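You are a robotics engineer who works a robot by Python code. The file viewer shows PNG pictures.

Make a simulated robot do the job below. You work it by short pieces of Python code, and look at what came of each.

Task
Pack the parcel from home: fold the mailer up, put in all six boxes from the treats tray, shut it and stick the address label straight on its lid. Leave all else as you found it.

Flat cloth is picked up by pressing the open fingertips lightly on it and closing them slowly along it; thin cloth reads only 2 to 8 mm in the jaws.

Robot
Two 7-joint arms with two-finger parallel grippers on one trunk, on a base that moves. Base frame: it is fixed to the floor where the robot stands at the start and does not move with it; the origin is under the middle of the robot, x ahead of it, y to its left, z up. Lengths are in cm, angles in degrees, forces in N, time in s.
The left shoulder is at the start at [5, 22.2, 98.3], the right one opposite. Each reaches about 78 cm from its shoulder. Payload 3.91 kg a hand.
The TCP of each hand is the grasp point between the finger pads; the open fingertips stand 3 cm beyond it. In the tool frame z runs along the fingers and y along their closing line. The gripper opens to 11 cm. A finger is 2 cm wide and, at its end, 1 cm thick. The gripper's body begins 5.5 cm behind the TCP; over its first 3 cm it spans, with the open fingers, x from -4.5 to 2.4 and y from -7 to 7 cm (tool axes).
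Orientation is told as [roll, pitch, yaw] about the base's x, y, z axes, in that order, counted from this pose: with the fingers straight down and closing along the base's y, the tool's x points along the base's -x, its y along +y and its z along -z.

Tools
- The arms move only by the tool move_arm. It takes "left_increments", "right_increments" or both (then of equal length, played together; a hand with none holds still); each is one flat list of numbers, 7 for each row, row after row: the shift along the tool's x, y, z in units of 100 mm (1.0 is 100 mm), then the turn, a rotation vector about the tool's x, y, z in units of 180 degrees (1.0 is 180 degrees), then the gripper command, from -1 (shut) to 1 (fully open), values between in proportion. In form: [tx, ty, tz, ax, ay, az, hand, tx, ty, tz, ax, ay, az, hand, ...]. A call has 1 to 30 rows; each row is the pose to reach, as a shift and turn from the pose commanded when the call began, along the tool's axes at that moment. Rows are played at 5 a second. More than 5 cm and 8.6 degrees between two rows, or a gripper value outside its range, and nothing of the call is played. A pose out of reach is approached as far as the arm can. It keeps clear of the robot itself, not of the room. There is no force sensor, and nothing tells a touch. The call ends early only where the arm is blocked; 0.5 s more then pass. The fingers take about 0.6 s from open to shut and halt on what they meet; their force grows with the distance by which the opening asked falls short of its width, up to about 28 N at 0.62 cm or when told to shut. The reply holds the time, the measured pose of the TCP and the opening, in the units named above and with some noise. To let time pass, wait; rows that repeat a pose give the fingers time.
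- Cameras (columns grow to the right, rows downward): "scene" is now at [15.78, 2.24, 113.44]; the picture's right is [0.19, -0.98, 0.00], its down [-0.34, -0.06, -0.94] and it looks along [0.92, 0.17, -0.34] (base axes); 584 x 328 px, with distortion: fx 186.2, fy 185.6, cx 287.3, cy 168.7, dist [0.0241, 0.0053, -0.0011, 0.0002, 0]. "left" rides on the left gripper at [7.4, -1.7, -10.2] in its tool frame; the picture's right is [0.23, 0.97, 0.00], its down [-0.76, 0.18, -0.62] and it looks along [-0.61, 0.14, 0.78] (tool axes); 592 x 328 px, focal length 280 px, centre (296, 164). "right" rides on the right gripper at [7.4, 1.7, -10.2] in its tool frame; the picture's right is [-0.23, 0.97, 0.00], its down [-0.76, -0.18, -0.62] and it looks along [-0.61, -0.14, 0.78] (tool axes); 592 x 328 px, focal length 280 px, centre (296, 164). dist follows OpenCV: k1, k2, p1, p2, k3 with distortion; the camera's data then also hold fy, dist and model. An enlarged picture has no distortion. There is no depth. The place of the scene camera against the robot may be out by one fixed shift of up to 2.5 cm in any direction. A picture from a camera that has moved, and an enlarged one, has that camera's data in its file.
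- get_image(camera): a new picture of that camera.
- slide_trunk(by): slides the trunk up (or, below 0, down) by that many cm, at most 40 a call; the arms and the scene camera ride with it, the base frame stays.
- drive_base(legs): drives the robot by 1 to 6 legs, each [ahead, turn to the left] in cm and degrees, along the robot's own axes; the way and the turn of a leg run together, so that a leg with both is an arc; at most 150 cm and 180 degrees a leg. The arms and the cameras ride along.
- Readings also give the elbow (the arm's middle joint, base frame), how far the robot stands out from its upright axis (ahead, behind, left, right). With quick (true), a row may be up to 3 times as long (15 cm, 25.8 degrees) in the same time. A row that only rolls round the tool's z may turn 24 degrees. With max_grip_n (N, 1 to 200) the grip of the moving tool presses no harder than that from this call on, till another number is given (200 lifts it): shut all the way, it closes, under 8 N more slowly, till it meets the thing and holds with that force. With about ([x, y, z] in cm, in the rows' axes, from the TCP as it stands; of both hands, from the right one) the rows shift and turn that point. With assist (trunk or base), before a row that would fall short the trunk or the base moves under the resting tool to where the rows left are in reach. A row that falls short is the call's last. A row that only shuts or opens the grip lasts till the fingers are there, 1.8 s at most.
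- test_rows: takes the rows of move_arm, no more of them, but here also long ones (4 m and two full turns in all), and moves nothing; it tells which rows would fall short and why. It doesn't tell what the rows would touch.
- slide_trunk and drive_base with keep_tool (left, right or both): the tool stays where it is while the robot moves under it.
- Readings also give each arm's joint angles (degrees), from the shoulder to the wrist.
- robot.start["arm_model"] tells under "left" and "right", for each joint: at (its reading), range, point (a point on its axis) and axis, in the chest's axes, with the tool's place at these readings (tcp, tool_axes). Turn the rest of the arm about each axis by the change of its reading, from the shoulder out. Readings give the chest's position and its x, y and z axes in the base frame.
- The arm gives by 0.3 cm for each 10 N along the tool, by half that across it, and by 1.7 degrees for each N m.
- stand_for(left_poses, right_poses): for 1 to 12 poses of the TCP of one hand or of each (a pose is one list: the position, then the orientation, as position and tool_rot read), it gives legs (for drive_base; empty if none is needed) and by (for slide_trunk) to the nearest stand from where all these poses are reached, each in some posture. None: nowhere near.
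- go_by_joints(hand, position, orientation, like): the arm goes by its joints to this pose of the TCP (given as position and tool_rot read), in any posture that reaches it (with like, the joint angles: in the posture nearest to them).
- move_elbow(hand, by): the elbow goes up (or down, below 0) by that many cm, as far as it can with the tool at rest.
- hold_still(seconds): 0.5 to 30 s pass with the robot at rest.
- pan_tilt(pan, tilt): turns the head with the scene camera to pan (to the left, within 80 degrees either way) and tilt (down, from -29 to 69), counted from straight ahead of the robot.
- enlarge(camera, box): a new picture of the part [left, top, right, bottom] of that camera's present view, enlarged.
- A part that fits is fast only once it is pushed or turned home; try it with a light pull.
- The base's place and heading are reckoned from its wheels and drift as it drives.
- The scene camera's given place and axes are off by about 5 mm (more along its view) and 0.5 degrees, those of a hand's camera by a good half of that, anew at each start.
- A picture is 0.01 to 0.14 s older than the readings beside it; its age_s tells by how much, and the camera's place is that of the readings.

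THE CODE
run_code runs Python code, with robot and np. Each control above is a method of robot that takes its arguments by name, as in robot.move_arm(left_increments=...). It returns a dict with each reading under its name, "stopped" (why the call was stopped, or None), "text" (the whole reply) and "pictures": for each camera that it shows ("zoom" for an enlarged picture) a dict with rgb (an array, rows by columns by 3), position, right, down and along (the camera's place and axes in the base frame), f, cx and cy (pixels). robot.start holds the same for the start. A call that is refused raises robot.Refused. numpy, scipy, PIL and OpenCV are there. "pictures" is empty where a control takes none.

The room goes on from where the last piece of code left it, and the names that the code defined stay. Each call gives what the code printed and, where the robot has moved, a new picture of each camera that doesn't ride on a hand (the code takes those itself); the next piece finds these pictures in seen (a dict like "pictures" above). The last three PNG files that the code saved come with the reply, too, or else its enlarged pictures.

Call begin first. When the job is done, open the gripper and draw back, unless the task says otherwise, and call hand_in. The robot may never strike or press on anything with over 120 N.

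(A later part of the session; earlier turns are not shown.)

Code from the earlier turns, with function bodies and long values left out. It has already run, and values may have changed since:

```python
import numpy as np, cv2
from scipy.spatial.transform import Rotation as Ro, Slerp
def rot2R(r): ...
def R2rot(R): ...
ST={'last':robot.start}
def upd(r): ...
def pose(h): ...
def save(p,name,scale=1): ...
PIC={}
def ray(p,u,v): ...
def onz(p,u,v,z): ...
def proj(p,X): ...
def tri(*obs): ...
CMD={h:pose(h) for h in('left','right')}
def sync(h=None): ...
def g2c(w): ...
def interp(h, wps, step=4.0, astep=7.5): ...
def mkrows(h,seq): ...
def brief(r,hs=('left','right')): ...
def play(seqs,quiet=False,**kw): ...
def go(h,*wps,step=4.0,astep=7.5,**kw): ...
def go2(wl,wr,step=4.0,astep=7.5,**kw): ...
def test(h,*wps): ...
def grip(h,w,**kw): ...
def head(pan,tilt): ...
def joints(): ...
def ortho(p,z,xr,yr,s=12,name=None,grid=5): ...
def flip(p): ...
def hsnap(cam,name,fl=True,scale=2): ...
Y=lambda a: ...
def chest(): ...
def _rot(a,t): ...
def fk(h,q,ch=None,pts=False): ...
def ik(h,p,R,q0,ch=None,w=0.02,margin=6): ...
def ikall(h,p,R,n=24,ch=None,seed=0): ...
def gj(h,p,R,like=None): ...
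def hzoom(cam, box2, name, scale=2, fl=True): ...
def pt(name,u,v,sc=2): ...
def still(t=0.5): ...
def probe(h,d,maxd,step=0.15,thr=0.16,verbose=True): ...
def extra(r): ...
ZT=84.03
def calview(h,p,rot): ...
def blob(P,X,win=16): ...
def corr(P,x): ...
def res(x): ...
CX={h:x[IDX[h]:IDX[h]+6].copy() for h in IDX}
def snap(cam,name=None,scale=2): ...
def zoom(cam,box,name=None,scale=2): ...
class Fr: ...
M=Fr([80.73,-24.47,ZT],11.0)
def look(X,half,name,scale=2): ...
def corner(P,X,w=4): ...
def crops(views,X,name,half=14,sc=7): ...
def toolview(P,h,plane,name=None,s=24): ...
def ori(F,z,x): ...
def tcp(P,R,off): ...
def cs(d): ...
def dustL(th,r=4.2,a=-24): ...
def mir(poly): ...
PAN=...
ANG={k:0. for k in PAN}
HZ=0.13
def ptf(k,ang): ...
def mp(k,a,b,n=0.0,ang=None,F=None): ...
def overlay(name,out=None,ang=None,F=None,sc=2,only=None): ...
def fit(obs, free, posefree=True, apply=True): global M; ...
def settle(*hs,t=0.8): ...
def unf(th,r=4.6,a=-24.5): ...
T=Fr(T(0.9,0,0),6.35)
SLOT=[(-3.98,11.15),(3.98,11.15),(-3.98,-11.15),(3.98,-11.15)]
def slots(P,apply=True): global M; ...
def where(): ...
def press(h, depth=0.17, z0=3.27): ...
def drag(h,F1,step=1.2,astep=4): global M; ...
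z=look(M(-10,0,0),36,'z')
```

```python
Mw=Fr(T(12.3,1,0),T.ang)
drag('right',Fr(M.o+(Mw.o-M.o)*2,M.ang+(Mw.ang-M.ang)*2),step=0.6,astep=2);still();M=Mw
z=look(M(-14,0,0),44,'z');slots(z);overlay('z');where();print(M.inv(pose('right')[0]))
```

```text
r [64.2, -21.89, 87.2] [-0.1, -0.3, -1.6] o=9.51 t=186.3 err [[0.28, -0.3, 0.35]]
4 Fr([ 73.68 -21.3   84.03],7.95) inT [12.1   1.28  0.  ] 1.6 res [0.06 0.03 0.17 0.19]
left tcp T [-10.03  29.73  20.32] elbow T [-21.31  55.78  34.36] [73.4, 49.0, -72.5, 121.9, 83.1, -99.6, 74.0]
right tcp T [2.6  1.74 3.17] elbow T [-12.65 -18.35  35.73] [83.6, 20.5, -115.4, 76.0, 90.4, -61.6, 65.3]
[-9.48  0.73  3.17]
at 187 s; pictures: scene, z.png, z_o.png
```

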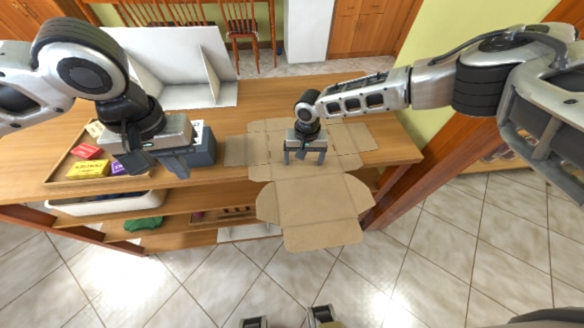

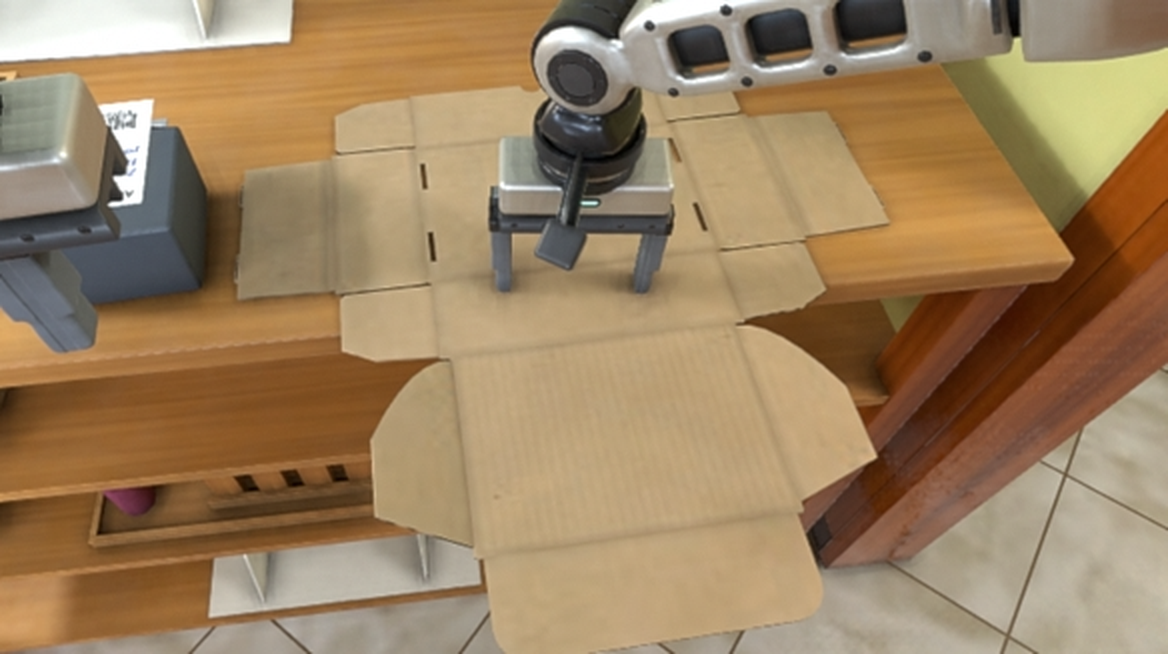

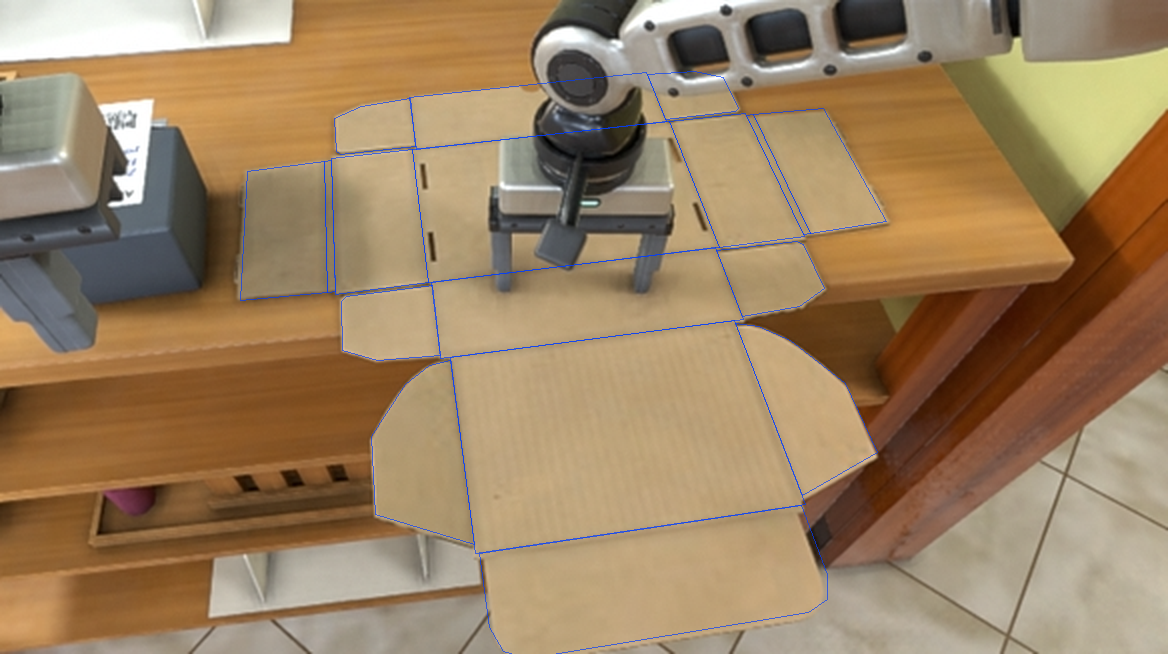

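```python
Rl=ori(M,[0.5,0,-0.866],[-1,0,0])
def lidp(th,r=11,b=6):
    c,s=cs(th); return tcp(M(-14.65-r*c,b,0.25+r*s),Rl,[0.6,0,3])
print(test('left',(lidp(20),Rl),(lidp(0),Rl),(lidp(-50),Rl)))
go('left',(lidp(0)+[0,0,8],Rl),(lidp(0)+[0,0,1],Rl));settle('left')
for th in(-3,-6,-9,-12,-15):
    go('left',(lidp(th),Rl,None,2),quiet=True);still()
    e=pose('left')[0]-CMD['left'][0];print(th,e,pose('right')[0][2]-CMD['right'][0][2])
    if e[2]>0.3:break
ANG['lid']=th
z=look(M(-14,0,0),44,'z');overlay('z')
```

```text
every row is in reach
l [46.55, -18.62, 88.05] [0.1, -29.7, 7.8] o=0.0 t=189.2 err [[0.07, 0.43, -0.13]]
-3 [-0.16 -0.05  0.22] 0.3500000000000085
-6 [-0.1  -0.05  0.03] 0.3500000000000085
-9 [-0.2  -0.1   0.26] 0.3500000000000085
-12 [-0.3   0.02  0.07] 0.3500000000000085
-15 [-0.25  0.1   0.24] 0.44000000000001194
at 196 s; pictures: scene, z.png, z_o.png
```

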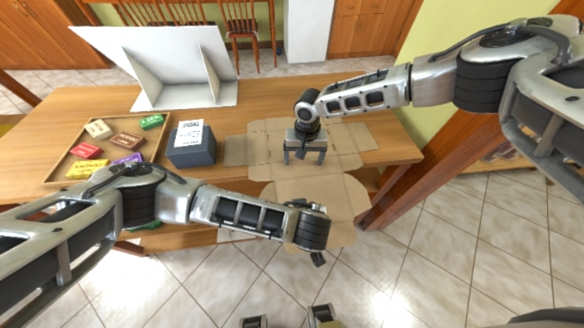

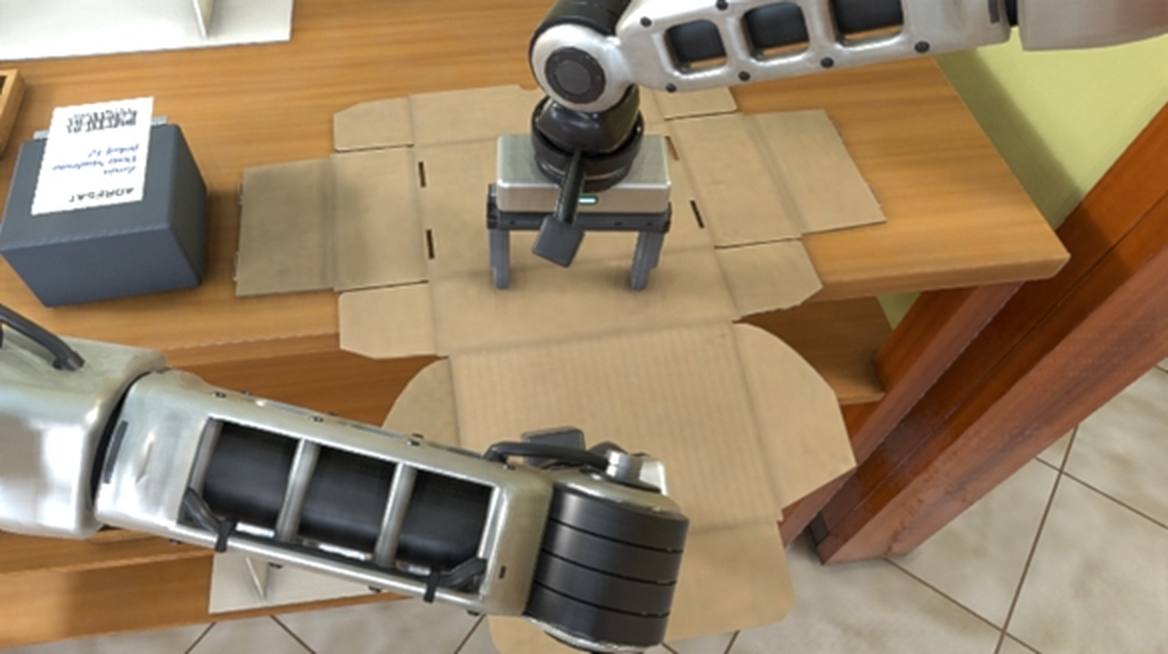

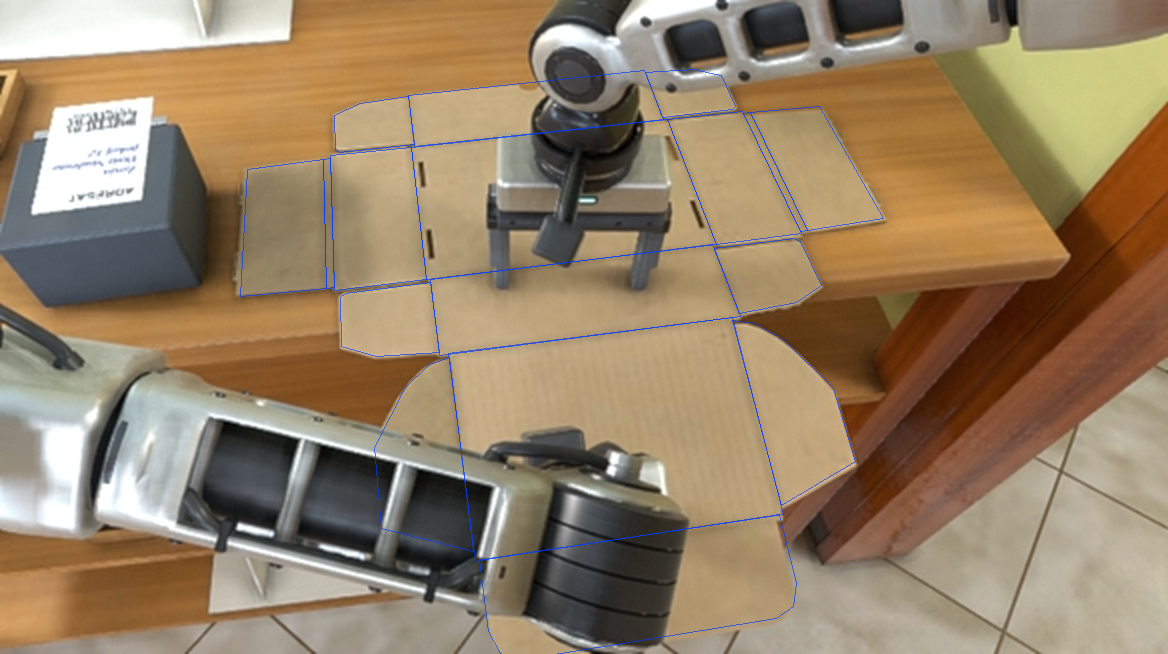

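```python
for th in range(-19,-48,-4):
    go('left',(lidp(th),Rl,None,2),quiet=True);still()
    e=pose('left')[0]-CMD['left'][0];er=pose('right')[0][2]-CMD['right'][0][2];print(th,e,round(er,2),round(pose('right')[0][2]-ZT,2))
    if e[2]>0.4 or pose('right')[0][2]-ZT>3.4:break
ANG['lid']=th
z=look(M(-14,0,0),44,'z');overlay('z')
go('left',*[(lidp(t),Rl) for t in range(th,1,5)],(lidp(0)+[0,0,5],Rl),(T(-16,25,12),Rl),step=3);still()
z=look(M(-18,0,0),44,'z1');overlay('z1')
```

```text
-19 [-0.15  0.09  0.03] 0.44 3.26
-23 [-0.24 -0.09  0.18] 0.44 3.26
-27 [-0.21 -0.12  0.17] 0.45 3.27
-31 [-0.41 -0.12  0.12] 0.45 3.27
-35 [-0.37  0.04  0.17] 0.45 3.27
-39 [-0.3  -0.07  0.19] 0.45 3.27
-43 [-0.33  0.03  0.08] 0.45 3.27
-47 [-0.17 -0.3   0.13] 0.45 3.27
l [43.0, -0.91, 95.92] [0.1, -30.3, 7.8] o=0.0 t=210.4 err [[-0.13, -0.08, -0.11]]
at 211 s; pictures: scene, z_o.png, z1.png, z1_o.png
```

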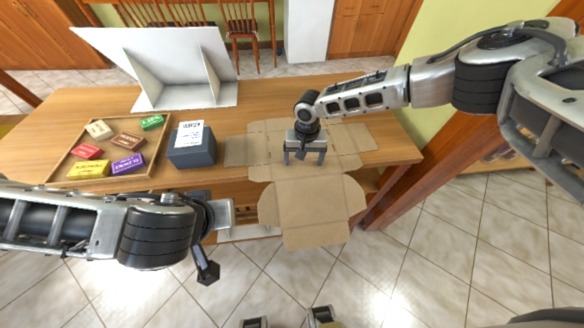

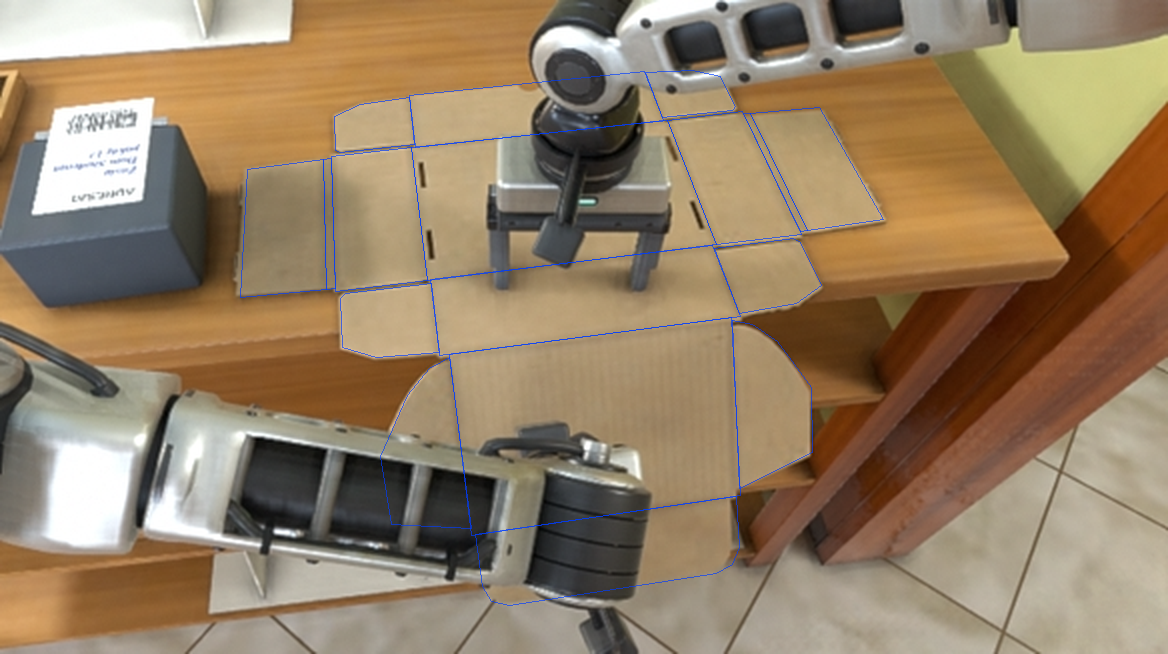

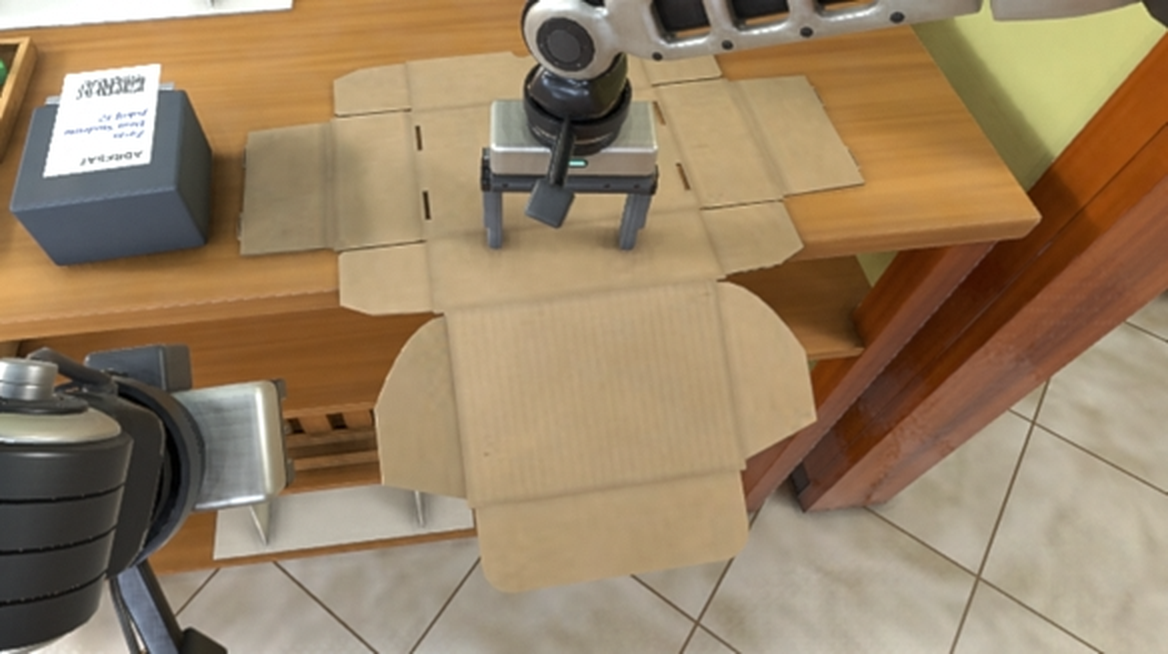

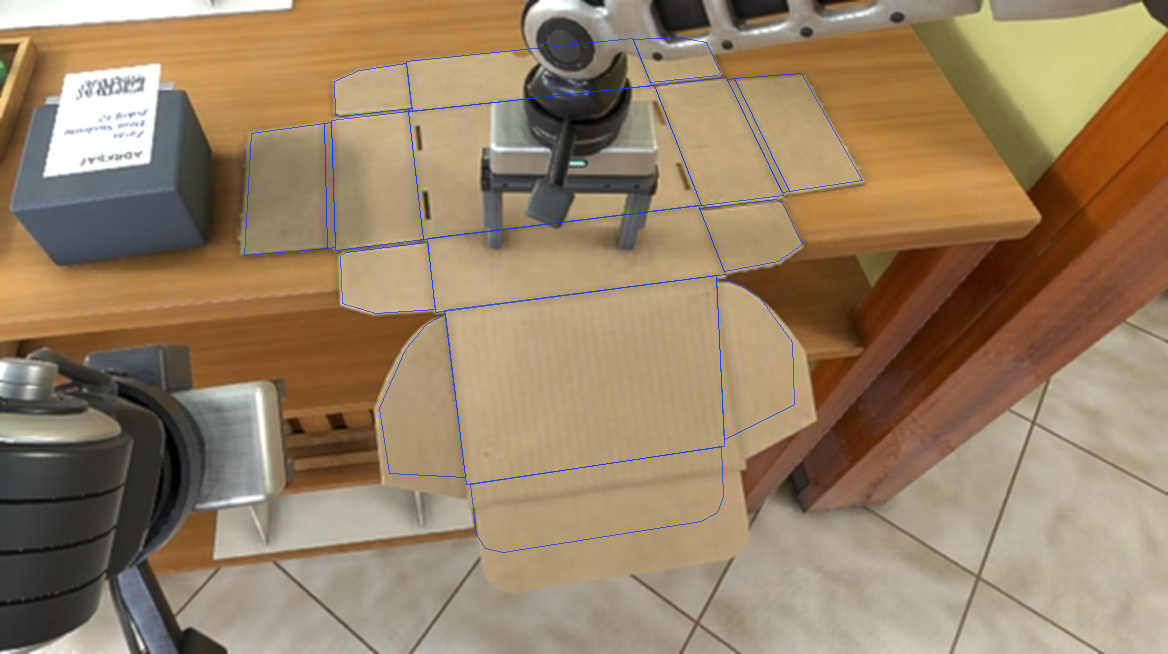

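```python
fit([('z1',816,421,'dN',-26.5,-16.9),('z1',745,469,'lid',-29.3,-10.8),('z1',469,507,'lid',-29.3,10.8),('z1',383,485,'dP',-26.5,16.9)],['lid','dP'],posefree=False)
def recorr(n,cam):
    P=PIC[n]; PIC[n+'c']=flip(corr(flip(P),CX[cam]))
recorr('l1','left');recorr('l2','left')
for nm,obs in dict(topNL=[('z1',12,208),('l2c',31,349),('l1c',390,382)],topNR=[('z1',184,191),('l2c',289,409),('l1c',540,408)],botNR=[('z1',206,243),('l2c',359,485),('l1c',541,448)],topFR=[('z1',184,91),('l2c',413,220),('l1c',568,293)],
  labNL=[('z1',45,175),('l2c',118,307),('l1c',420,349)],labNR=[('z1',151,164),('l2c',279,338),('l1c',519,366)],labFR=[('z1',160,64),('l1c',557,258)],labFL=[('z1',65,73),('l1c',468,247)]).items():
    X,e=tri(*[pt(*o) for o in obs]);print(nm,T.inv(X),e)
print(T.inv(ST['last']['chest position']))
```

```text
Fr([ 73.68 -21.3   84.03],7.95) {'lid': -28.7, 'dP': 15.7} res cm [0.42 0.48 0.12 0.2 ]
topNL [ 4.75 41.34  7.76] [0.37, 0.19, 0.42]
topNR [ 5.37 29.94  7.61] [0.23, 0.27, 0.04]
botNR [ 5.88 30.49  0.18] [0.14, 0.17, 0.1]
topFR [16.57 31.25  7.13] [0.05, 0.02, 0.07]
labNL [ 7.78 40.13  7.69] [0.14, 0.12, 0.08]
labNR [ 8.21 32.52  7.64] [0.04, 0.03, 0.04]
labFR [19.25 33.13  8.02] [0.08, 0.08]
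labFL [17.3  39.96  9.4 ] [0.1, 0.1]
[-46.54  12.11  40.04]
at 211 s; pictures: none, as the robot has not moved
```

```python
def boxpts(x,y,z,s=0.8):
    ax=[np.linspace(a,b,max(2,int(np.ceil((b-a)/s))+1)) for a,b in(x,y,z)]
    G=np.stack(np.meshgrid(*ax,indexing='ij'),-1).reshape(-1,3)
    m=np.zeros(len(G),bool)
    for i,(a,b) in enumerate((x,y,z)): m|=np.isclose(G[:,i],a)|np.isclose(G[:,i],b)
    return G[m]
def cylpts(r,z0,z1):
    t=np.linspace(0,2*np.pi,20,endpoint=False);return np.array([[r*np.cos(a),r*np.sin(a),z] for a in t for z in np.arange(z0,z1+.01,1.2)])
_G={}
def gparts(h,o):
    o=round(o,1);sg=-1 if h=='left' else 1
    if (h,o) not in _G:
        f=[boxpts((-1,1),(o/2,o/2+1),(1,3),.5),boxpts((-1,1),(o/2,o/2+1.5),(-5.5,1),.6)]
        f=np.vstack(f);f=np.vstack([f,f*[1,-1,1]])
        c=boxpts((-1.3,1.3),(o/2,o/2+1.8),(-8,-5.2));
        body=np.vstack([boxpts((-2.5,2.5),(-5.8,5.8),(-10.5,-5.5)),boxpts((-4.6,-2.5),(-2.2,2.2),(-12,-6.8)),c,c*[1,-1,1],cylpts(3.6,-16,-10.5)])
        cam=np.vstack([boxpts((6.7,10.6),(sg*2-2,sg*2+2),(-13.4,-9.2)),boxpts((3,7),(sg*1-1,sg*1+1),(-14,-11))])
        _G[h,o]={'fing':f,'body':body,'cam':cam}
    return _G[h,o]
ENV={'table':((0,56),(-38,102),(-3.5,0)),'shelves':((1.5,56),(-38,102),(-84,-3.5)),'printer':((5,17.3),(30,41.8),(0,7.7)),'label':((7.5,20),(32.3,40.5),(7,8.4)),
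 'stand':((34,57),(23,65),(0,27)),'wall':((-1.5,70),(-62,-44),(-84,130)),'tray':((1.5,32),(47.5,76),(0,4.5))}
def boxd(P,b):
    lo=np.array([x[0] for x in b]);hi=np.array([x[1] for x in b]);q=np.maximum(lo-P,P-hi)
    return np.linalg.norm(np.maximum(q,0),axis=1)+np.minimum(q.max(1),0)
def polyd(P,poly):
    V=np.array(poly,float);W=np.roll(V,-1,0);E=W-V
    d=P[:,None,:2]-V[None];t=np.clip((d*E).sum(2)/(E*E).sum(1),0,1);dd=np.linalg.norm(d-t[...,None]*E,axis=2).min(1)
    cr=E[:,0]*d[...,1]-E[:,1]*d[...,0];ins=(cr>=0).all(1)|(cr<=0).all(1);dd[ins]=0
    return np.hypot(dd,P[:,2]-HZ)-0.1
def spheres(h,q,ch=None):
    p,R,P=fk(h,q,ch,True);S=[]
    for t in np.linspace(0.3,1,6): S.append((P[1]+(P[3]-P[1])*t,6.3))
    for t in np.linspace(0,1,12): S.append((P[3]+(P[5]-P[3])*t,5.8-1.3*t))
    ax=np.cross(P[5]-P[3],R[:,2]);ax/=np.linalg.norm(ax)+1e-9
    S+=[(P[5]+ax*2.3,3.6),(P[5]-ax*2.3,3.6)]
    return np.array([s[0] for s in S]),np.array([s[1] for s in S])
from scipy.spatial import cKDTree
def cloud(h,p,R,o,q,ch=None):
    out={k:(v@R.T+p,np.zeros(len(v))) for k,v in gparts(h,o).items()}
    if q is not None: out['arm']=spheres(h,q,ch)
    return out
def clear(h,p,R,o,q=None,ang=None,F=None,other=None,ch=None):
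    F=F or M;ang=ang or ANG;D={};cl=cloud(h,p,R,o,q,ch)
    for part,(P,r) in cl.items():
        PT=(P-T.o)@T.R
        for k,b in ENV.items(): D[part,k]=(boxd(PT,b)-r).min()
        PM=(P-F.o)@F.R
        for k,v in PAN.items():
            Rk,tk=ptf(k,ang);D[part,k]=(polyd((PM-tk)@Rk,v[3])-r).min()
        if other:
            for k,(Q,rq) in other.items():
                if part=='arm' or k=='arm': d=(np.linalg.norm(P[:,None]-Q[None],axis=2)-r[:,None]-rq[None]).min()
                else: d=cKDTree(Q).query(P)[0].min()
                D[part,'o_'+k]=d
    return D
def cur(h):
    r=ST['last'];return cloud(h,*pose(h),r[h+'_opening'],r[h+'_joint angles'])
def check(h,items,thr=1.2,other='cur',q0=None,ch=None,ign=()):
    # items: (p,R,opening,ang or None[,F])
    q=np.array(q0 if q0 is not None else ST['last'][h+'_joint angles'],float)
    if isinstance(other,str): other=cur('left' if h=='right' else 'right')
    for i,it in enumerate(items):
        q,e=ik(h,it[0],it[1],q,ch,margin=2)
        an=dict(ANG); an.update(it[3] if len(it)>3 and it[3] else {})
        D=clear(h,it[0],it[1],it[2],q,an,it[4] if len(it)>4 else None,other,ch)
        print(i,'IKERR %.1f'%e if e>0.3 else '',q.round().astype(int),{f'{a}-{b}':round(float(d),1) for (a,b),d in D.items() if d<thr and f'{a}-{b}' not in ign})
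    return q
# right hand as a rod from the right; left hand holds
def rod(th,r,n,yaw,dip,roll=0,btip=-8.0):
    c,s=cs(th); P=M(-7.55-r*c-n*s,btip,HZ+r*s-n*c)
    cy,sy=cs(yaw);cd,sd=cs(dip)
    R=ori(M,[sy*cd,cy*cd,-sd],[0,0,1])@Ro.from_euler('z',roll,degrees=True).as_matrix()
    return tcp(P,R,[0,0,3]),R
ch2=(chest()[0]+[0,0,-12],chest()[1])
for yw,dp in((0,45),(25,45)):
    cy,sy=cs(yw);cd,sd=cs(dp)
    Rh=ori(M,[sy*cd,-cy*cd,-sd],[0,0,1]);ph=tcp(M(5.5,8,0.25),Rh,[-1,0,3])
    qh=check('left',[(ph,Rh,6,{'back':t}) for t in(0,90,135)],other=None,ch=ch2,q0=[65,30,-110,89,103,-19,131])
```

```text
0 IKERR 1.5 [ 79  -6 -90   8 133 -68  93] {'fing-table': 0.2, 'fing-base': 0.0, 'fing-front': 0.0}
1 IKERR 1.5 [ 79  -6 -90   8 133 -68  93] {'fing-table': 0.2, 'fing-base': 0.0, 'fing-front': 0.0}
2 IKERR 1.5 [ 79  -6 -90   8 133 -68  93] {'fing-table': 0.2, 'fing-base': 0.0, 'fing-front': 0.0, 'body-dP': -0.1}
0  [ 80  11 -96  49 117 -39 138] {'fing-table': 0.2, 'fing-base': 0.0, 'fing-front': 0.0}
1  [ 80  11 -96  49 117 -39 138] {'fing-table': 0.2, 'fing-base': 0.0, 'fing-front': 0.0}
2  [ 80  11 -96  49 117 -39 138] {'fing-table': 0.2, 'fing-base': 0.0, 'fing-front': 0.0, 'fing-lid': 1.0, 'fing-dP': 0.7, 'body-back': 0.4, 'body-lid': -0.1, 'body-ebP': 0.1, 'body-dP': -0.1, 'cam-dP': -0.0, 'arm-dP': 1.1}
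at 211 s; pictures: none, as the robot has not moved
```

```python
def rod(th,r,n,yaw,dip,rollth,btip=-8.0):
    c,s=cs(th); P=M(-7.55-r*c-n*s,btip,HZ+r*s-n*c)
    cy,sy=cs(yaw);cd,sd=cs(dip);cr,sr=cs(rollth)
    R=ori(M,[sy*cd,cy*cd,-sd],[-cr,0,sr])
    return tcp(P,R,[0,0,3]),R
RP=[(0,10.6,4.3,0,0,-20,-22),(0,10.6,4.3,0,0,-20,-8),(0,10.5,3.3,0,0,-20),(15,10.2,3.1,0,0,0),(30,9.5,2.7,0,0,20),(45,8,1.8,0,0,45),(60,6.3,1.3,3,0,65),(75,5.8,1.2,5,3,80),(90,5.6,1.2,8,8,90),(105,5.6,1.3,8,12,90),(120,5.6,1.4,8,15,90),(135,5.6,1.5,8,18,90)]
its=[rod(*w)+(0,{'back':w[0]}) for w in RP]
for m,q,e in ikall('right',its[2][0],its[2][1],12,ch2): print(round(m),q.round(),T.inv(e).round())
```

```text
35 [ 45.  54. -83.  65.  -5.  80. 122.] [-27. -33.  15.]
35 [ 43.  54. -80.  65.  -7.  80. 123.] [-28. -33.  14.]
10 [  14.   24.    5.   65.  110. -105.  -27.] [-33. -22.   2.]
6 [  69.   50. -127.   65. -158.  -82.  -74.] [-23. -32.  20.]
6 [  69.   50. -127.   65. -158.  -82.  -74.] [-23. -32.  20.]
6 [  15.   19.   11.   65.  103. -109.  -26.] [-32. -20.   2.]
6 [  15.   19.   11.   65.  103. -109.  -26.] [-32. -20.   2.]
at 211 s; pictures: none, as the robot has not moved
```

```python
go('right',(pose('right')[0]+[0,0,6],None),(T(-5,-22,24),None,-1));go('left',(T(-8,25,26),Y(10)))
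r=upd(robot.slide_trunk(by=-12));settle('left','right');where()
z=look(M(-10,0,0),44,'z');slots(z)
cy,sy=cs(25);cd,sd=cs(50)
Rh=ori(M,[sy*cd,-cy*cd,-sd],[0,0,1]);ph=tcp(M(1.0,5,0.25),Rh,[-0.85,0,2.9])
qh=check('left',[(ph,Rh,7,{'back':t}) for t in(0,90,100)],other=None,q0=[80,11,-96,49,117,-39,138])
oth=cloud('left',ph,Rh,7,qh)
its=[rod(*w)+(0,{'back':w[0]}) for w in RP]
check('right',its,other=oth,q0=[30,45,-40,65,150,-90,-50])
```

```text
r [59.17, -46.58, 108.13] [0.2, -0.2, -1.9] o=0.0 t=213.4 err [[-0.09, -0.25, 0.1]]
l [50.58, 0.06, 110.21] [-0.1, -0.1, 9.7] o=0.0 t=215.0 err [[-0.5, 0.01, 0.18]]
left tcp T [-8.52 25.08 14.47] elbow T [-17.69  52.1   28.52] [88.9, 39.4, -78.9, 115.2, 93.5, -99.7, 78.9]
right tcp T [ -4.96 -22.24  12.37] elbow T [-29.82 -36.86  32.43] [112.7, 70.2, -112.0, 106.4, 97.0, -87.2, 43.5]
4 Fr([ 73.53 -21.34  84.03],7.45) inT [11.95  1.26  0.  ] 1.1 res [0.02 0.05 0.13 0.14]
0  [  86   11 -106   62  109  -35  157] {'fing-table': 0.1, 'fing-base': -0.0}
1  [  86   11 -106   62  109  -35  157] {'fing-table': 0.1, 'fing-base': -0.0, 'body-back': -0.0, 'body-lid': -0.1, 'body-dP': -0.0, 'arm-dP': 0.5}
2  [  86   11 -106   62  109  -35  157] {'fing-table': 0.1, 'fing-base': -0.0, 'fing-back': 0.4, 'fing-lid': 0.6, 'body-back': -0.1, 'body-lid': 0.0, 'body-ebP': 0.9, 'body-dP': -0.1, 'arm-dP': -1.7}
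0 IKERR 0.5 [  42   45  -67   23  162 -113  -58] {'body-table': 0.8, 'arm-wall': -0.6}
1  [ 32  51 -62  63 162 -82 -53] {'fing-lid': 0.4, 'fing-dN': 0.4, 'body-table': 1.0, 'body-dN': -0.1, 'arm-table': 0.7}
2  [ 32  52 -61  65 162 -81 -51] {'fing-lid': -0.0, 'fing-dN': -0.0, 'body-table': 0.6, 'body-ebN': 0.9, 'body-dN': 0.0, 'arm-table': 0.7}
3  [ 31  56 -58  73 162 -78 -28] {'fing-lid': -0.1, 'fing-dN': -0.1, 'body-ebN': 0.5, 'body-dN': 0.2, 'arm-table': 1.2}
4  [ 34  57 -57  75 162 -77  -3] {'fing-lid': -0.1, 'fing-dN': -0.1, 'body-table': 0.7, 'body-ebN': 0.2, 'body-dN': 0.0, 'arm-table': 0.7}
5  [ 39  55 -59  72 162 -79  25] {'fing-back': 0.2, 'fing-lid': -0.1, 'fing-ebN': 0.2, 'fing-dN': -0.0, 'body-table': 0.2, 'body-ebN': 0.0, 'body-dN': 0.9, 'arm-table': 0.1}
6  [ 42  53 -58  68 162 -77  46] {'fing-back': -0.1, 'fing-lid': 0.0, 'fing-ebN': -0.1, 'fing-dN': 0.1, 'body-table': 0.1, 'body-ebN': -0.1, 'arm-table': -0.6}
7  [ 46  53 -62  68 162 -74  63] {'fing-back': -0.1, 'fing-lid': 0.2, 'fing-ebN': -0.1, 'fing-dN': 0.4, 'body-table': 1.0, 'body-ebN': -0.1, 'arm-table': 0.8}
8  [ 50  55 -65  71 160 -68  76] {'fing-back': -0.1, 'fing-lid': 0.1, 'fing-ebN': 0.1, 'fing-dN': 0.3, 'body-ebN': -0.0}
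9  [ 54  54 -67  69 156 -68  80] {'fing-back': -0.1, 'fing-lid': 0.2, 'fing-ebN': 0.1, 'fing-dN': 0.3, 'body-ebN': 0.0, 'body-dN': 0.9, 'cam-dN': 0.7}
10  [ 57  52 -69  66 153 -68  82] {'fing-back': -0.0, 'fing-lid': 0.6, 'fing-ebN': 0.3, 'fing-dN': 0.8, 'body-ebN': 0.0, 'body-dN': 0.5, 'cam-dN': 0.7}
11  [ 60  50 -70  63 150 -69  83] {'fing-back': 0.1, 'fing-lid': 0.8, 'fing-ebN': 0.7, 'fing-dN': 1.0, 'body-ebN': 0.2, 'body-dN': 0.2}
at 218 s; pictures: scene, z.png
```

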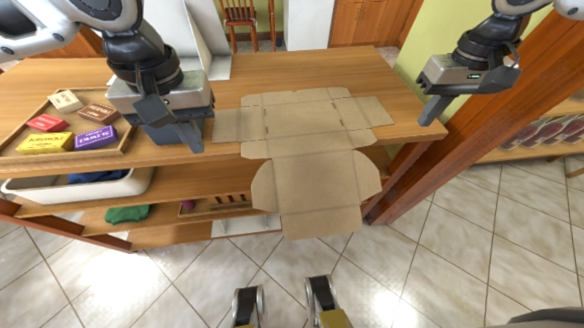

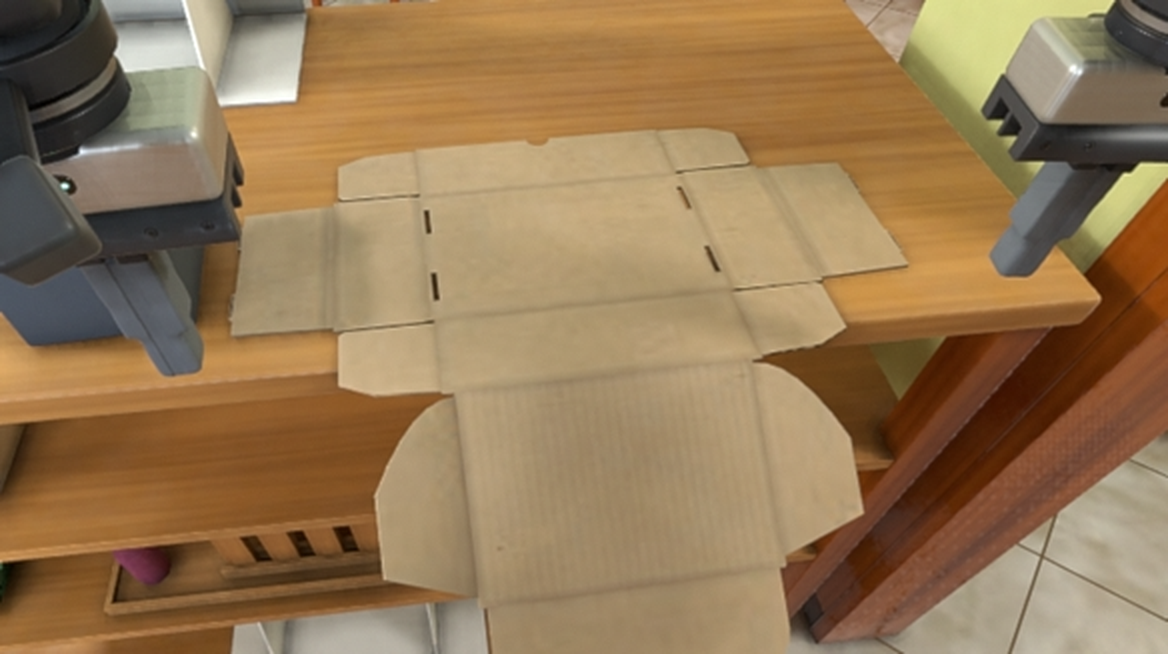

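```python
def push(th,r,n,psi,chi,btip=7.5,roll=0):
    c,s=cs(th); rad=np.array([-c,0,s]); no=np.array([-s,0,-c])
    P=M(np.array([-7.55,btip,HZ])+rad*r+no*n)
    d=np.array([0,-1.,0])-np.tan(np.radians(psi))*no-np.tan(np.radians(chi))*rad
    R=ori(M,d,no)@Ro.from_euler('z',roll,degrees=True).as_matrix()
    return tcp(P,R,[-1,0,3]),R
Rr=ori(M,[0,0,-1],[-1,0,0]);pr=M(2,-3,3.25)
qr=check('right',[(pr,Rr,9.5,{'back':t}) for t in(0,45,70,90)],other=None,q0=[83,20,-115,76,90,-61,65])
oth=cloud('right',pr,Rr,9.5,qr)
RP=[(0,10.2,4.5,32,15,20),(0,10.2,4.5,32,15),(0,10.2,2.3,32,15),(15,10,2.2,32,15),(30,9,1.7,32,15),(45,7,0.6,32,15),(60,5.6,0.15,32,15),(75,5.4,0.1,32,15),(90,5.3,0.1,32,15),(105,5.3,0.1,32,15),(120,5.3,0.1,32,15),(135,5.3,0.1,32,15)]
for roll in(0,180):
  its=[push(*w,roll=roll)+(0,{'back':w[0]}) for w in RP]
  sols=ikall('left',its[2][0],its[2][1],12)
  for m,q,e in sols[:5]: print(round(m),q.round(),T.inv(e).round())
  if roll==0: check('left',its,other=oth,q0=sols[0][1])
```

```text
0  [  89   12 -105   41  101  -79   28] {'fing-table': 0.2, 'fing-base': 0.0}
1  [  89   12 -105   41  101  -79   28] {'fing-table': 0.2, 'fing-base': 0.0}
2  [  89   12 -105   41  101  -79   28] {'fing-table': 0.2, 'fing-base': 0.0}
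3  [  89   12 -105   41  101  -79   28] {'fing-table': 0.2, 'fing-base': 0.0, 'arm-lid': 0.0, 'arm-tuck': -3.8, 'arm-dN': 0.6}
38 [ 21.  15. -59.  57.  -0.  70.  31.] [-30.  41.   2.]
28 [ 11.   5. -30.  57. -33.  74.  46.] [-34.  36.  -0.]
9 [   7.  -14.    6.   57.  109.  -89. -122.] [-36.  28.   0.]
6 [  31.   18.  -81.   57. -158.  -72. -160.] [-26.  42.   4.]
6 [  38.   18.  -96.   57. -144.  -75. -166.] [-24.  42.   6.]
0  [ 21  26 -57  51   2  85  36] {}
1  [ 22  11 -60  48  -1  75  30] {}
2  [ 21  15 -59  57   0  70  31] {'fing-lid': -0.0, 'fing-dP': 1.2, 'body-dP': 0.3}
3  [ 17  23 -59  78   6  51  39] {'fing-lid': -0.0, 'fing-dP': 1.2, 'body-dP': 0.3}
4  [ 16  28 -58  92  13  33  48] {'fing-lid': 0.0, 'body-dP': 0.3}
5  [ 20  30 -58  98  21  18  57] {'fing-back': 0.5, 'fing-lid': 0.0, 'body-table': 1.0, 'body-dP': 0.3}
6  [ 25  31 -58 102  29   5  65] {'fing-back': 0.1, 'fing-lid': 0.5, 'body-table': 0.3, 'body-dP': 0.6}
7  [ 30  32 -58 105  38  -8  74] {'fing-back': -0.0, 'fing-lid': 0.6, 'body-table': 0.9, 'body-dP': 0.6}
8  [ 36  33 -58 105  49 -19  80] {'fing-back': -0.0, 'fing-lid': 0.7, 'body-dP': 0.7}
9  [ 43  31 -58 101  63 -30  84] {'fing-back': 0.0, 'fing-lid': 0.7, 'body-dP': 0.7}
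10  [ 48  28 -57  94  76 -40  85] {'fing-back': -0.0, 'fing-lid': 0.7, 'body-dP': 0.7}
11  [ 52  24 -56  83  87 -50  87] {'fing-back': -0.0, 'fing-lid': 0.7, 'body-dP': 0.7}
35 [  13.   13.  -41.   64.  -20.   68. -137.] [-34.  40.   0.]
33 [  14.   14.  -44.   64.  -17.   67. -139.] [-33.  40.   0.]
30 [  16.   15.  -48.   64.  -12.   67. -142.] [-33.  41.   1.]
29 [  51.   20. -118.   64. -123.  -80.    5.] [-20.  43.  10.]
29 [   8.    6.  -26.   64.  -36.   72. -129.] [-36.  37.  -1.]
at 218 s; pictures: none, as the robot has not moved
```

```python
q00=[83,20,-115,76,90,-61,65]
for a_,b_,yw,dp in((2,-9,5,55),(2,-9,15,50),(1,-9,0,60),(0,-23,0,90),(0,-22,20,60)):
    cy,sy=cs(yw);cd,sd=cs(dp)
    Rh=ori(M,[sy*cd,cy*cd,-sd],[sy,cy,0]);ph=tcp(M(a_,b_,0.25),Rh,[-0.85,0,2.9])
    print(a_,b_,yw,dp);qh=check('right',[(ph,Rh,7,{'back':t}) for t in(75,90,105,135)],other=None,q0=[83,20,-115,76,90,-61,150],ign=('fing-table','fing-base'))
```

```text
2 -9 5 55
0  [ 78  30 -86  41 120 -74  97] {'fing-front': 1.0}
1  [ 78  30 -86  41 120 -74  97] {'fing-front': 1.0, 'arm-dN': 1.1}
2  [ 78  30 -86  41 120 -74  97] {'fing-front': 1.0, 'arm-dN': 0.3}
3  [ 78  30 -86  41 120 -74  97] {'fing-front': 1.0, 'fing-back': -0.1, 'fing-lid': -0.0, 'fing-ebN': 0.0, 'fing-dN': -0.1, 'body-lid': 0.1, 'body-dN': -0.1, 'cam-lid': 0.2, 'cam-tuck': 0.0, 'cam-dN': 0.3, 'arm-dN': -0.1}
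2 -9 15 50
0  [ 76  37 -84  52 121 -64 107] {'fing-front': 1.0, 'fing-soN': 1.1}
1  [ 76  37 -84  52 121 -64 107] {'fing-front': 1.0, 'fing-soN': 1.1}
2  [ 76  37 -84  52 121 -64 107] {'fing-front': 1.0, 'fing-soN': 1.1, 'body-back': 1.0, 'body-ebN': 0.2, 'body-dN': 0.8}
3  [ 76  37 -84  52 121 -64 107] {'fing-front': 1.0, 'fing-back': -0.1, 'fing-lid': -0.1, 'fing-ebN': -0.1, 'fing-dN': -0.1, 'fing-soN': 1.1, 'body-lid': 0.2, 'body-ebN': 0.7, 'body-dN': -0.1, 'cam-lid': -0.1, 'cam-tuck': -0.1, 'cam-dN': -0.1, 'arm-dN': 1.0}
1 -9 0 60
0  [ 80  30 -89  44 117 -76  97] {}
1  [ 80  30 -89  44 117 -76  97] {'arm-dN': 0.9}
2  [ 80  30 -89  44 117 -76  97] {'body-ebN': 0.9, 'body-dN': 1.0, 'arm-dN': -0.3}
3  [ 80  30 -89  44 117 -76  97] {'fing-back': -0.1, 'fing-lid': -0.1, 'fing-ebN': 0.0, 'fing-dN': -0.0, 'body-lid': 0.1, 'body-dN': -0.1, 'cam-lid': -0.1, 'cam-tuck': -0.1, 'cam-dN': -0.1, 'arm-dN': -0.7}
0 -23 0 90
0  [  90   35 -107   48  101  -78  102] {'fing-siN': -0.1}
1  [  90   35 -107   48  101  -78  102] {'fing-siN': -0.1}
2  [  90   35 -107   48  101  -78  102] {'fing-siN': -0.1}
3  [  90   35 -107   48  101  -78  102] {'fing-siN': -0.1, 'cam-lid': 0.7, 'cam-dN': -0.1}
0 -22 20 60
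0  [ 80  46 -90  49 119 -70 104] {'fing-soN': 0.7, 'fing-spN': 0.4, 'fing-siN': -0.1}
1  [ 80  46 -90  49 119 -70 104] {'fing-soN': 0.7, 'fing-spN': 0.4, 'fing-siN': -0.1}
2  [ 80  46 -90  49 119 -70 104] {'fing-soN': 0.7, 'fing-spN': 0.4, 'fing-siN': -0.1}
3  [ 80  46 -90  49 119 -70 104] {'fing-ebN': 1.0, 'fing-soN': 0.7, 'fing-spN': 0.4, 'fing-siN': -0.1}
at 218 s; pictures: none, as the robot has not moved
```

```python
def holdpose(a_,b_,yw,dp,sg=1):
    cy,sy=cs(yw);cd,sd=cs(dp)
    Rh=ori(M,[sy*cd,sg*cy*cd,-sd],[sy,sg*cy,0]);return tcp(M(a_,b_,0.25),Rh,[-0.85 if dp<89 else 0,0,2.9 if dp<89 else 3]),Rh
ph,Rh=holdpose(1,-9,0,60)
print(test('right',(ph+[0,0,8],Rh),(ph,Rh)))
W=[push(*w) for w in RP]
pre=[(W[8][0]+M.R@[-6,14,3],W[8][1]),(W[4][0]+M.R@[-3,14,0],W[4][1]),W[0]]
print(test('left',*pre,*W[1:]))
seq=interp('left',pre);check('left',[(p,R,0) for p,R,g in seq[::3]],other=None,thr=2.5)
```

```text
every row is in reach
every row is in reach
0  [ 86  44 -77 118  92 -93  79] {}
1  [ 77  56 -73 125  86 -71  77] {}
2  [ 65  66 -73 128  81 -42  74] {}
3  [ 52  70 -75 125  84 -10  64] {}
4  [ 46  68 -84 121  66  16  61] {}
5  [ 38  63 -86 112  53  37  47] {}
6  [ 33  55 -87  98  41  56  35] {}
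7  [ 33  37 -87  66  30  78  27] {}
at 218 s; pictures: scene
```

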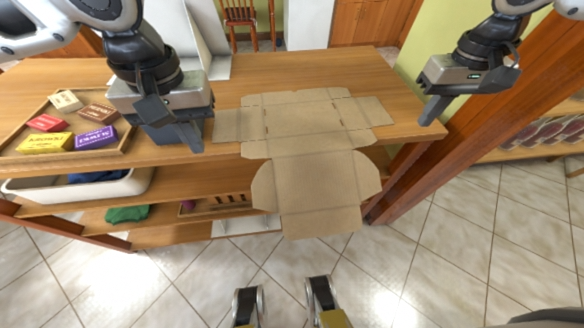

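```python
def hold(h,p,R,o,depth=0.45,hover=6):
    go(h,(p+[0,0,hover],R,g2c(o)),quiet=True);go(h,(p+[0,0,1.2],R),step=2,quiet=True);settle(h,t=0.7)
    go(h,(p+[0,0,0.4],R,None,2),(p-[0,0,depth],R,None,5),quiet=True);still()
    print('hold',h,'lag',pose(h)[0]-CMD[h][0],'height',round(pose(h)[0][2]-p[2],2))
hold('right',ph,Rh,7,0.5)
go('left',*pre,step=3,astep=6);settle('left');where()
go('left',W[1],step=2);still();where()
z=look(M(-12,4,0),36,'z');hsnap('left','l',False)
```

```text
hold right lag [-0.18  0.1   0.82] height 0.32
l [52.43, -1.98, 77.13] [-179.9, -58.8, 112.7] o=0.0 t=230.9 err [[-0.12, -0.07, -0.12]]
left tcp T [-6.88 22.83 -6.92] elbow T [-35.78  37.2   -0.9 ] [8.1, 5.5, -2.4, 52.5, 130.5, -93.9, -122.0]
right tcp T [12.99 -8.29  3.52] elbow T [-14.41 -22.52  26.44] [87.3, 29.3, -107.1, 43.5, 133.1, -71.3, 93.6]
!! stopped in row 7 (left hand): the arm was blocked (arm near the robot's body); the commanded pose is now the measured one stopped in row 7 (left hand): the arm was blocked (arm near the robot's body); the commanded pose is now the measured one
l [54.11, -12.98, 77.28] [-179.7, -58.8, 112.0] o=0.0 t=233.6 err [[0.0, 0.0, 0.0]]
left tcp T [-6.44 11.71 -6.72] elbow T [-34.41  32.23  -0.67] [10.3, -3.8, -10.4, 49.5, 128.3, -85.0, -129.1]
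right tcp T [13.33 -8.34  3.48] elbow T [-14.11 -22.92  26.39] [87.3, 29.4, -106.9, 43.6, 133.0, -71.3, 93.7]
at 234 s; pictures: scene, z.png, l.png
```

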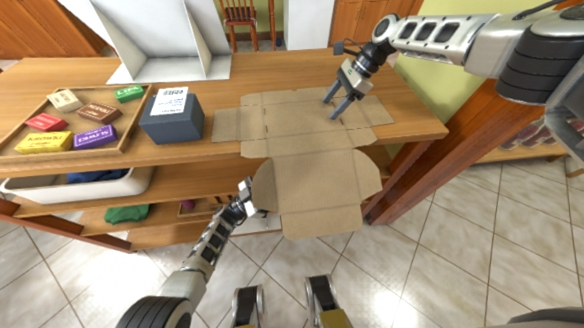

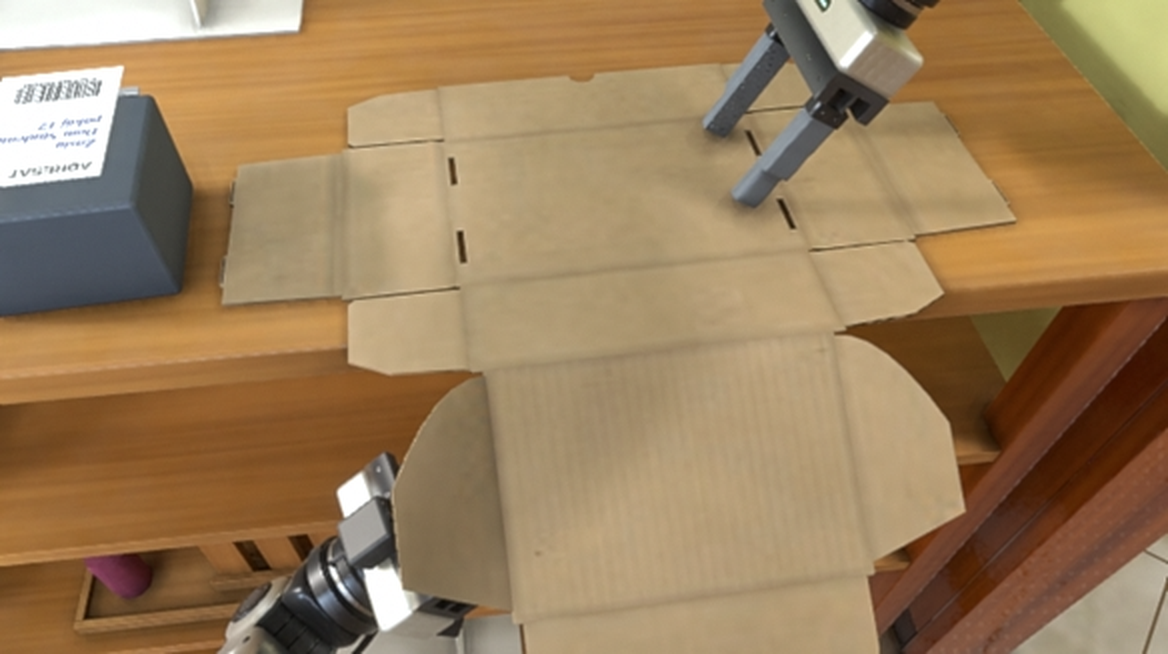

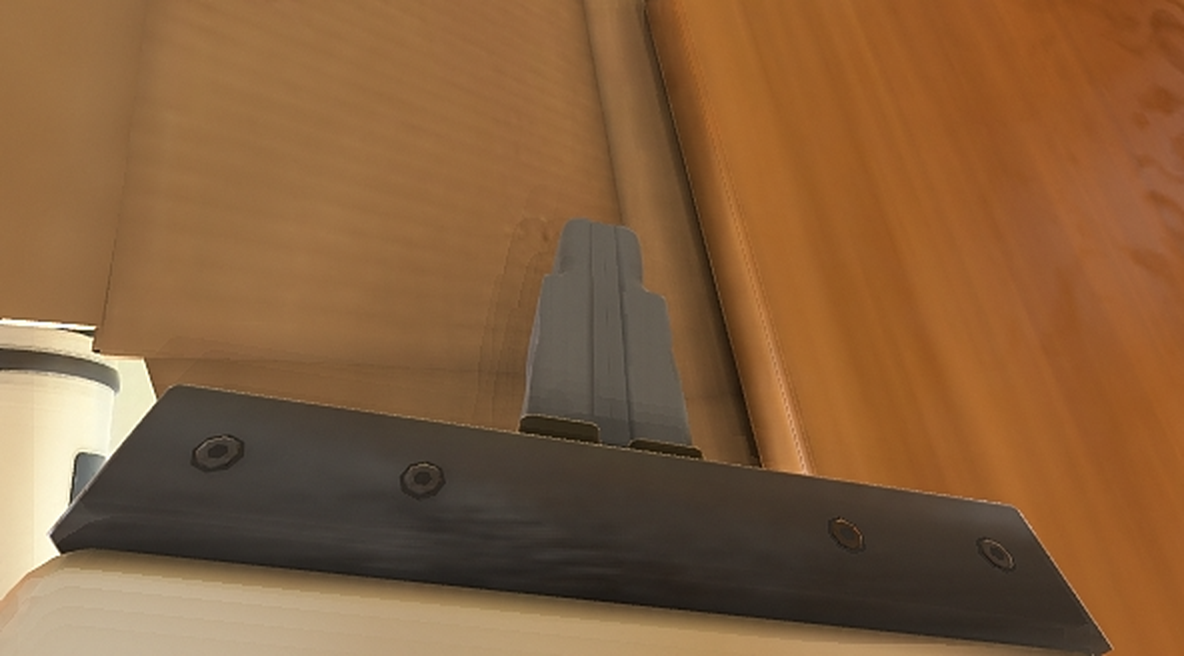

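```python
go('right',(CMD['right'][0]+[0,0,0.25],None),quiet=True)
r=upd(robot.move_elbow(hand='left',by=3));print(extra(r));settle('left');where();print(T.inv(W[1][0]))
go('left',*W[2:7],step=1.2,astep=4);still();where()
z=look(M(-8,2,5),38,'z');hsnap('left','l',False)
```

```text
left hand out of reach, approached as far as the arm can: row 1
left tcp T [-6.43 11.71 -6.76] elbow T [-32.55  36.39   0.21] [14.5, 5.9, -34.4, 49.0, 153.4, -78.3, -138.0]
right tcp T [13.16 -8.43  3.63] elbow T [-14.52 -22.75  26.56] [87.4, 29.5, -106.9, 43.8, 132.8, -71.3, 93.8]
[-6.51 10.39 -6.78]
l [59.52, -13.5, 88.17] [-94.7, -32.9, 44.0] o=0.0 t=240.9 err [[-0.06, 0.1, -0.02]]
left tcp T [-1.11 10.58  4.17] elbow T [-31.81  47.05   3.35] [19.5, 28.1, -50.6, 101.6, 140.6, -6.0, -50.6]
right tcp T [13.31 -8.53  4.04] elbow T [-14.33 -22.93  26.54] [87.8, 29.6, -106.7, 43.7, 133.0, -71.7, 94.0]
at 241 s; pictures: scene, z.png, l.png
```

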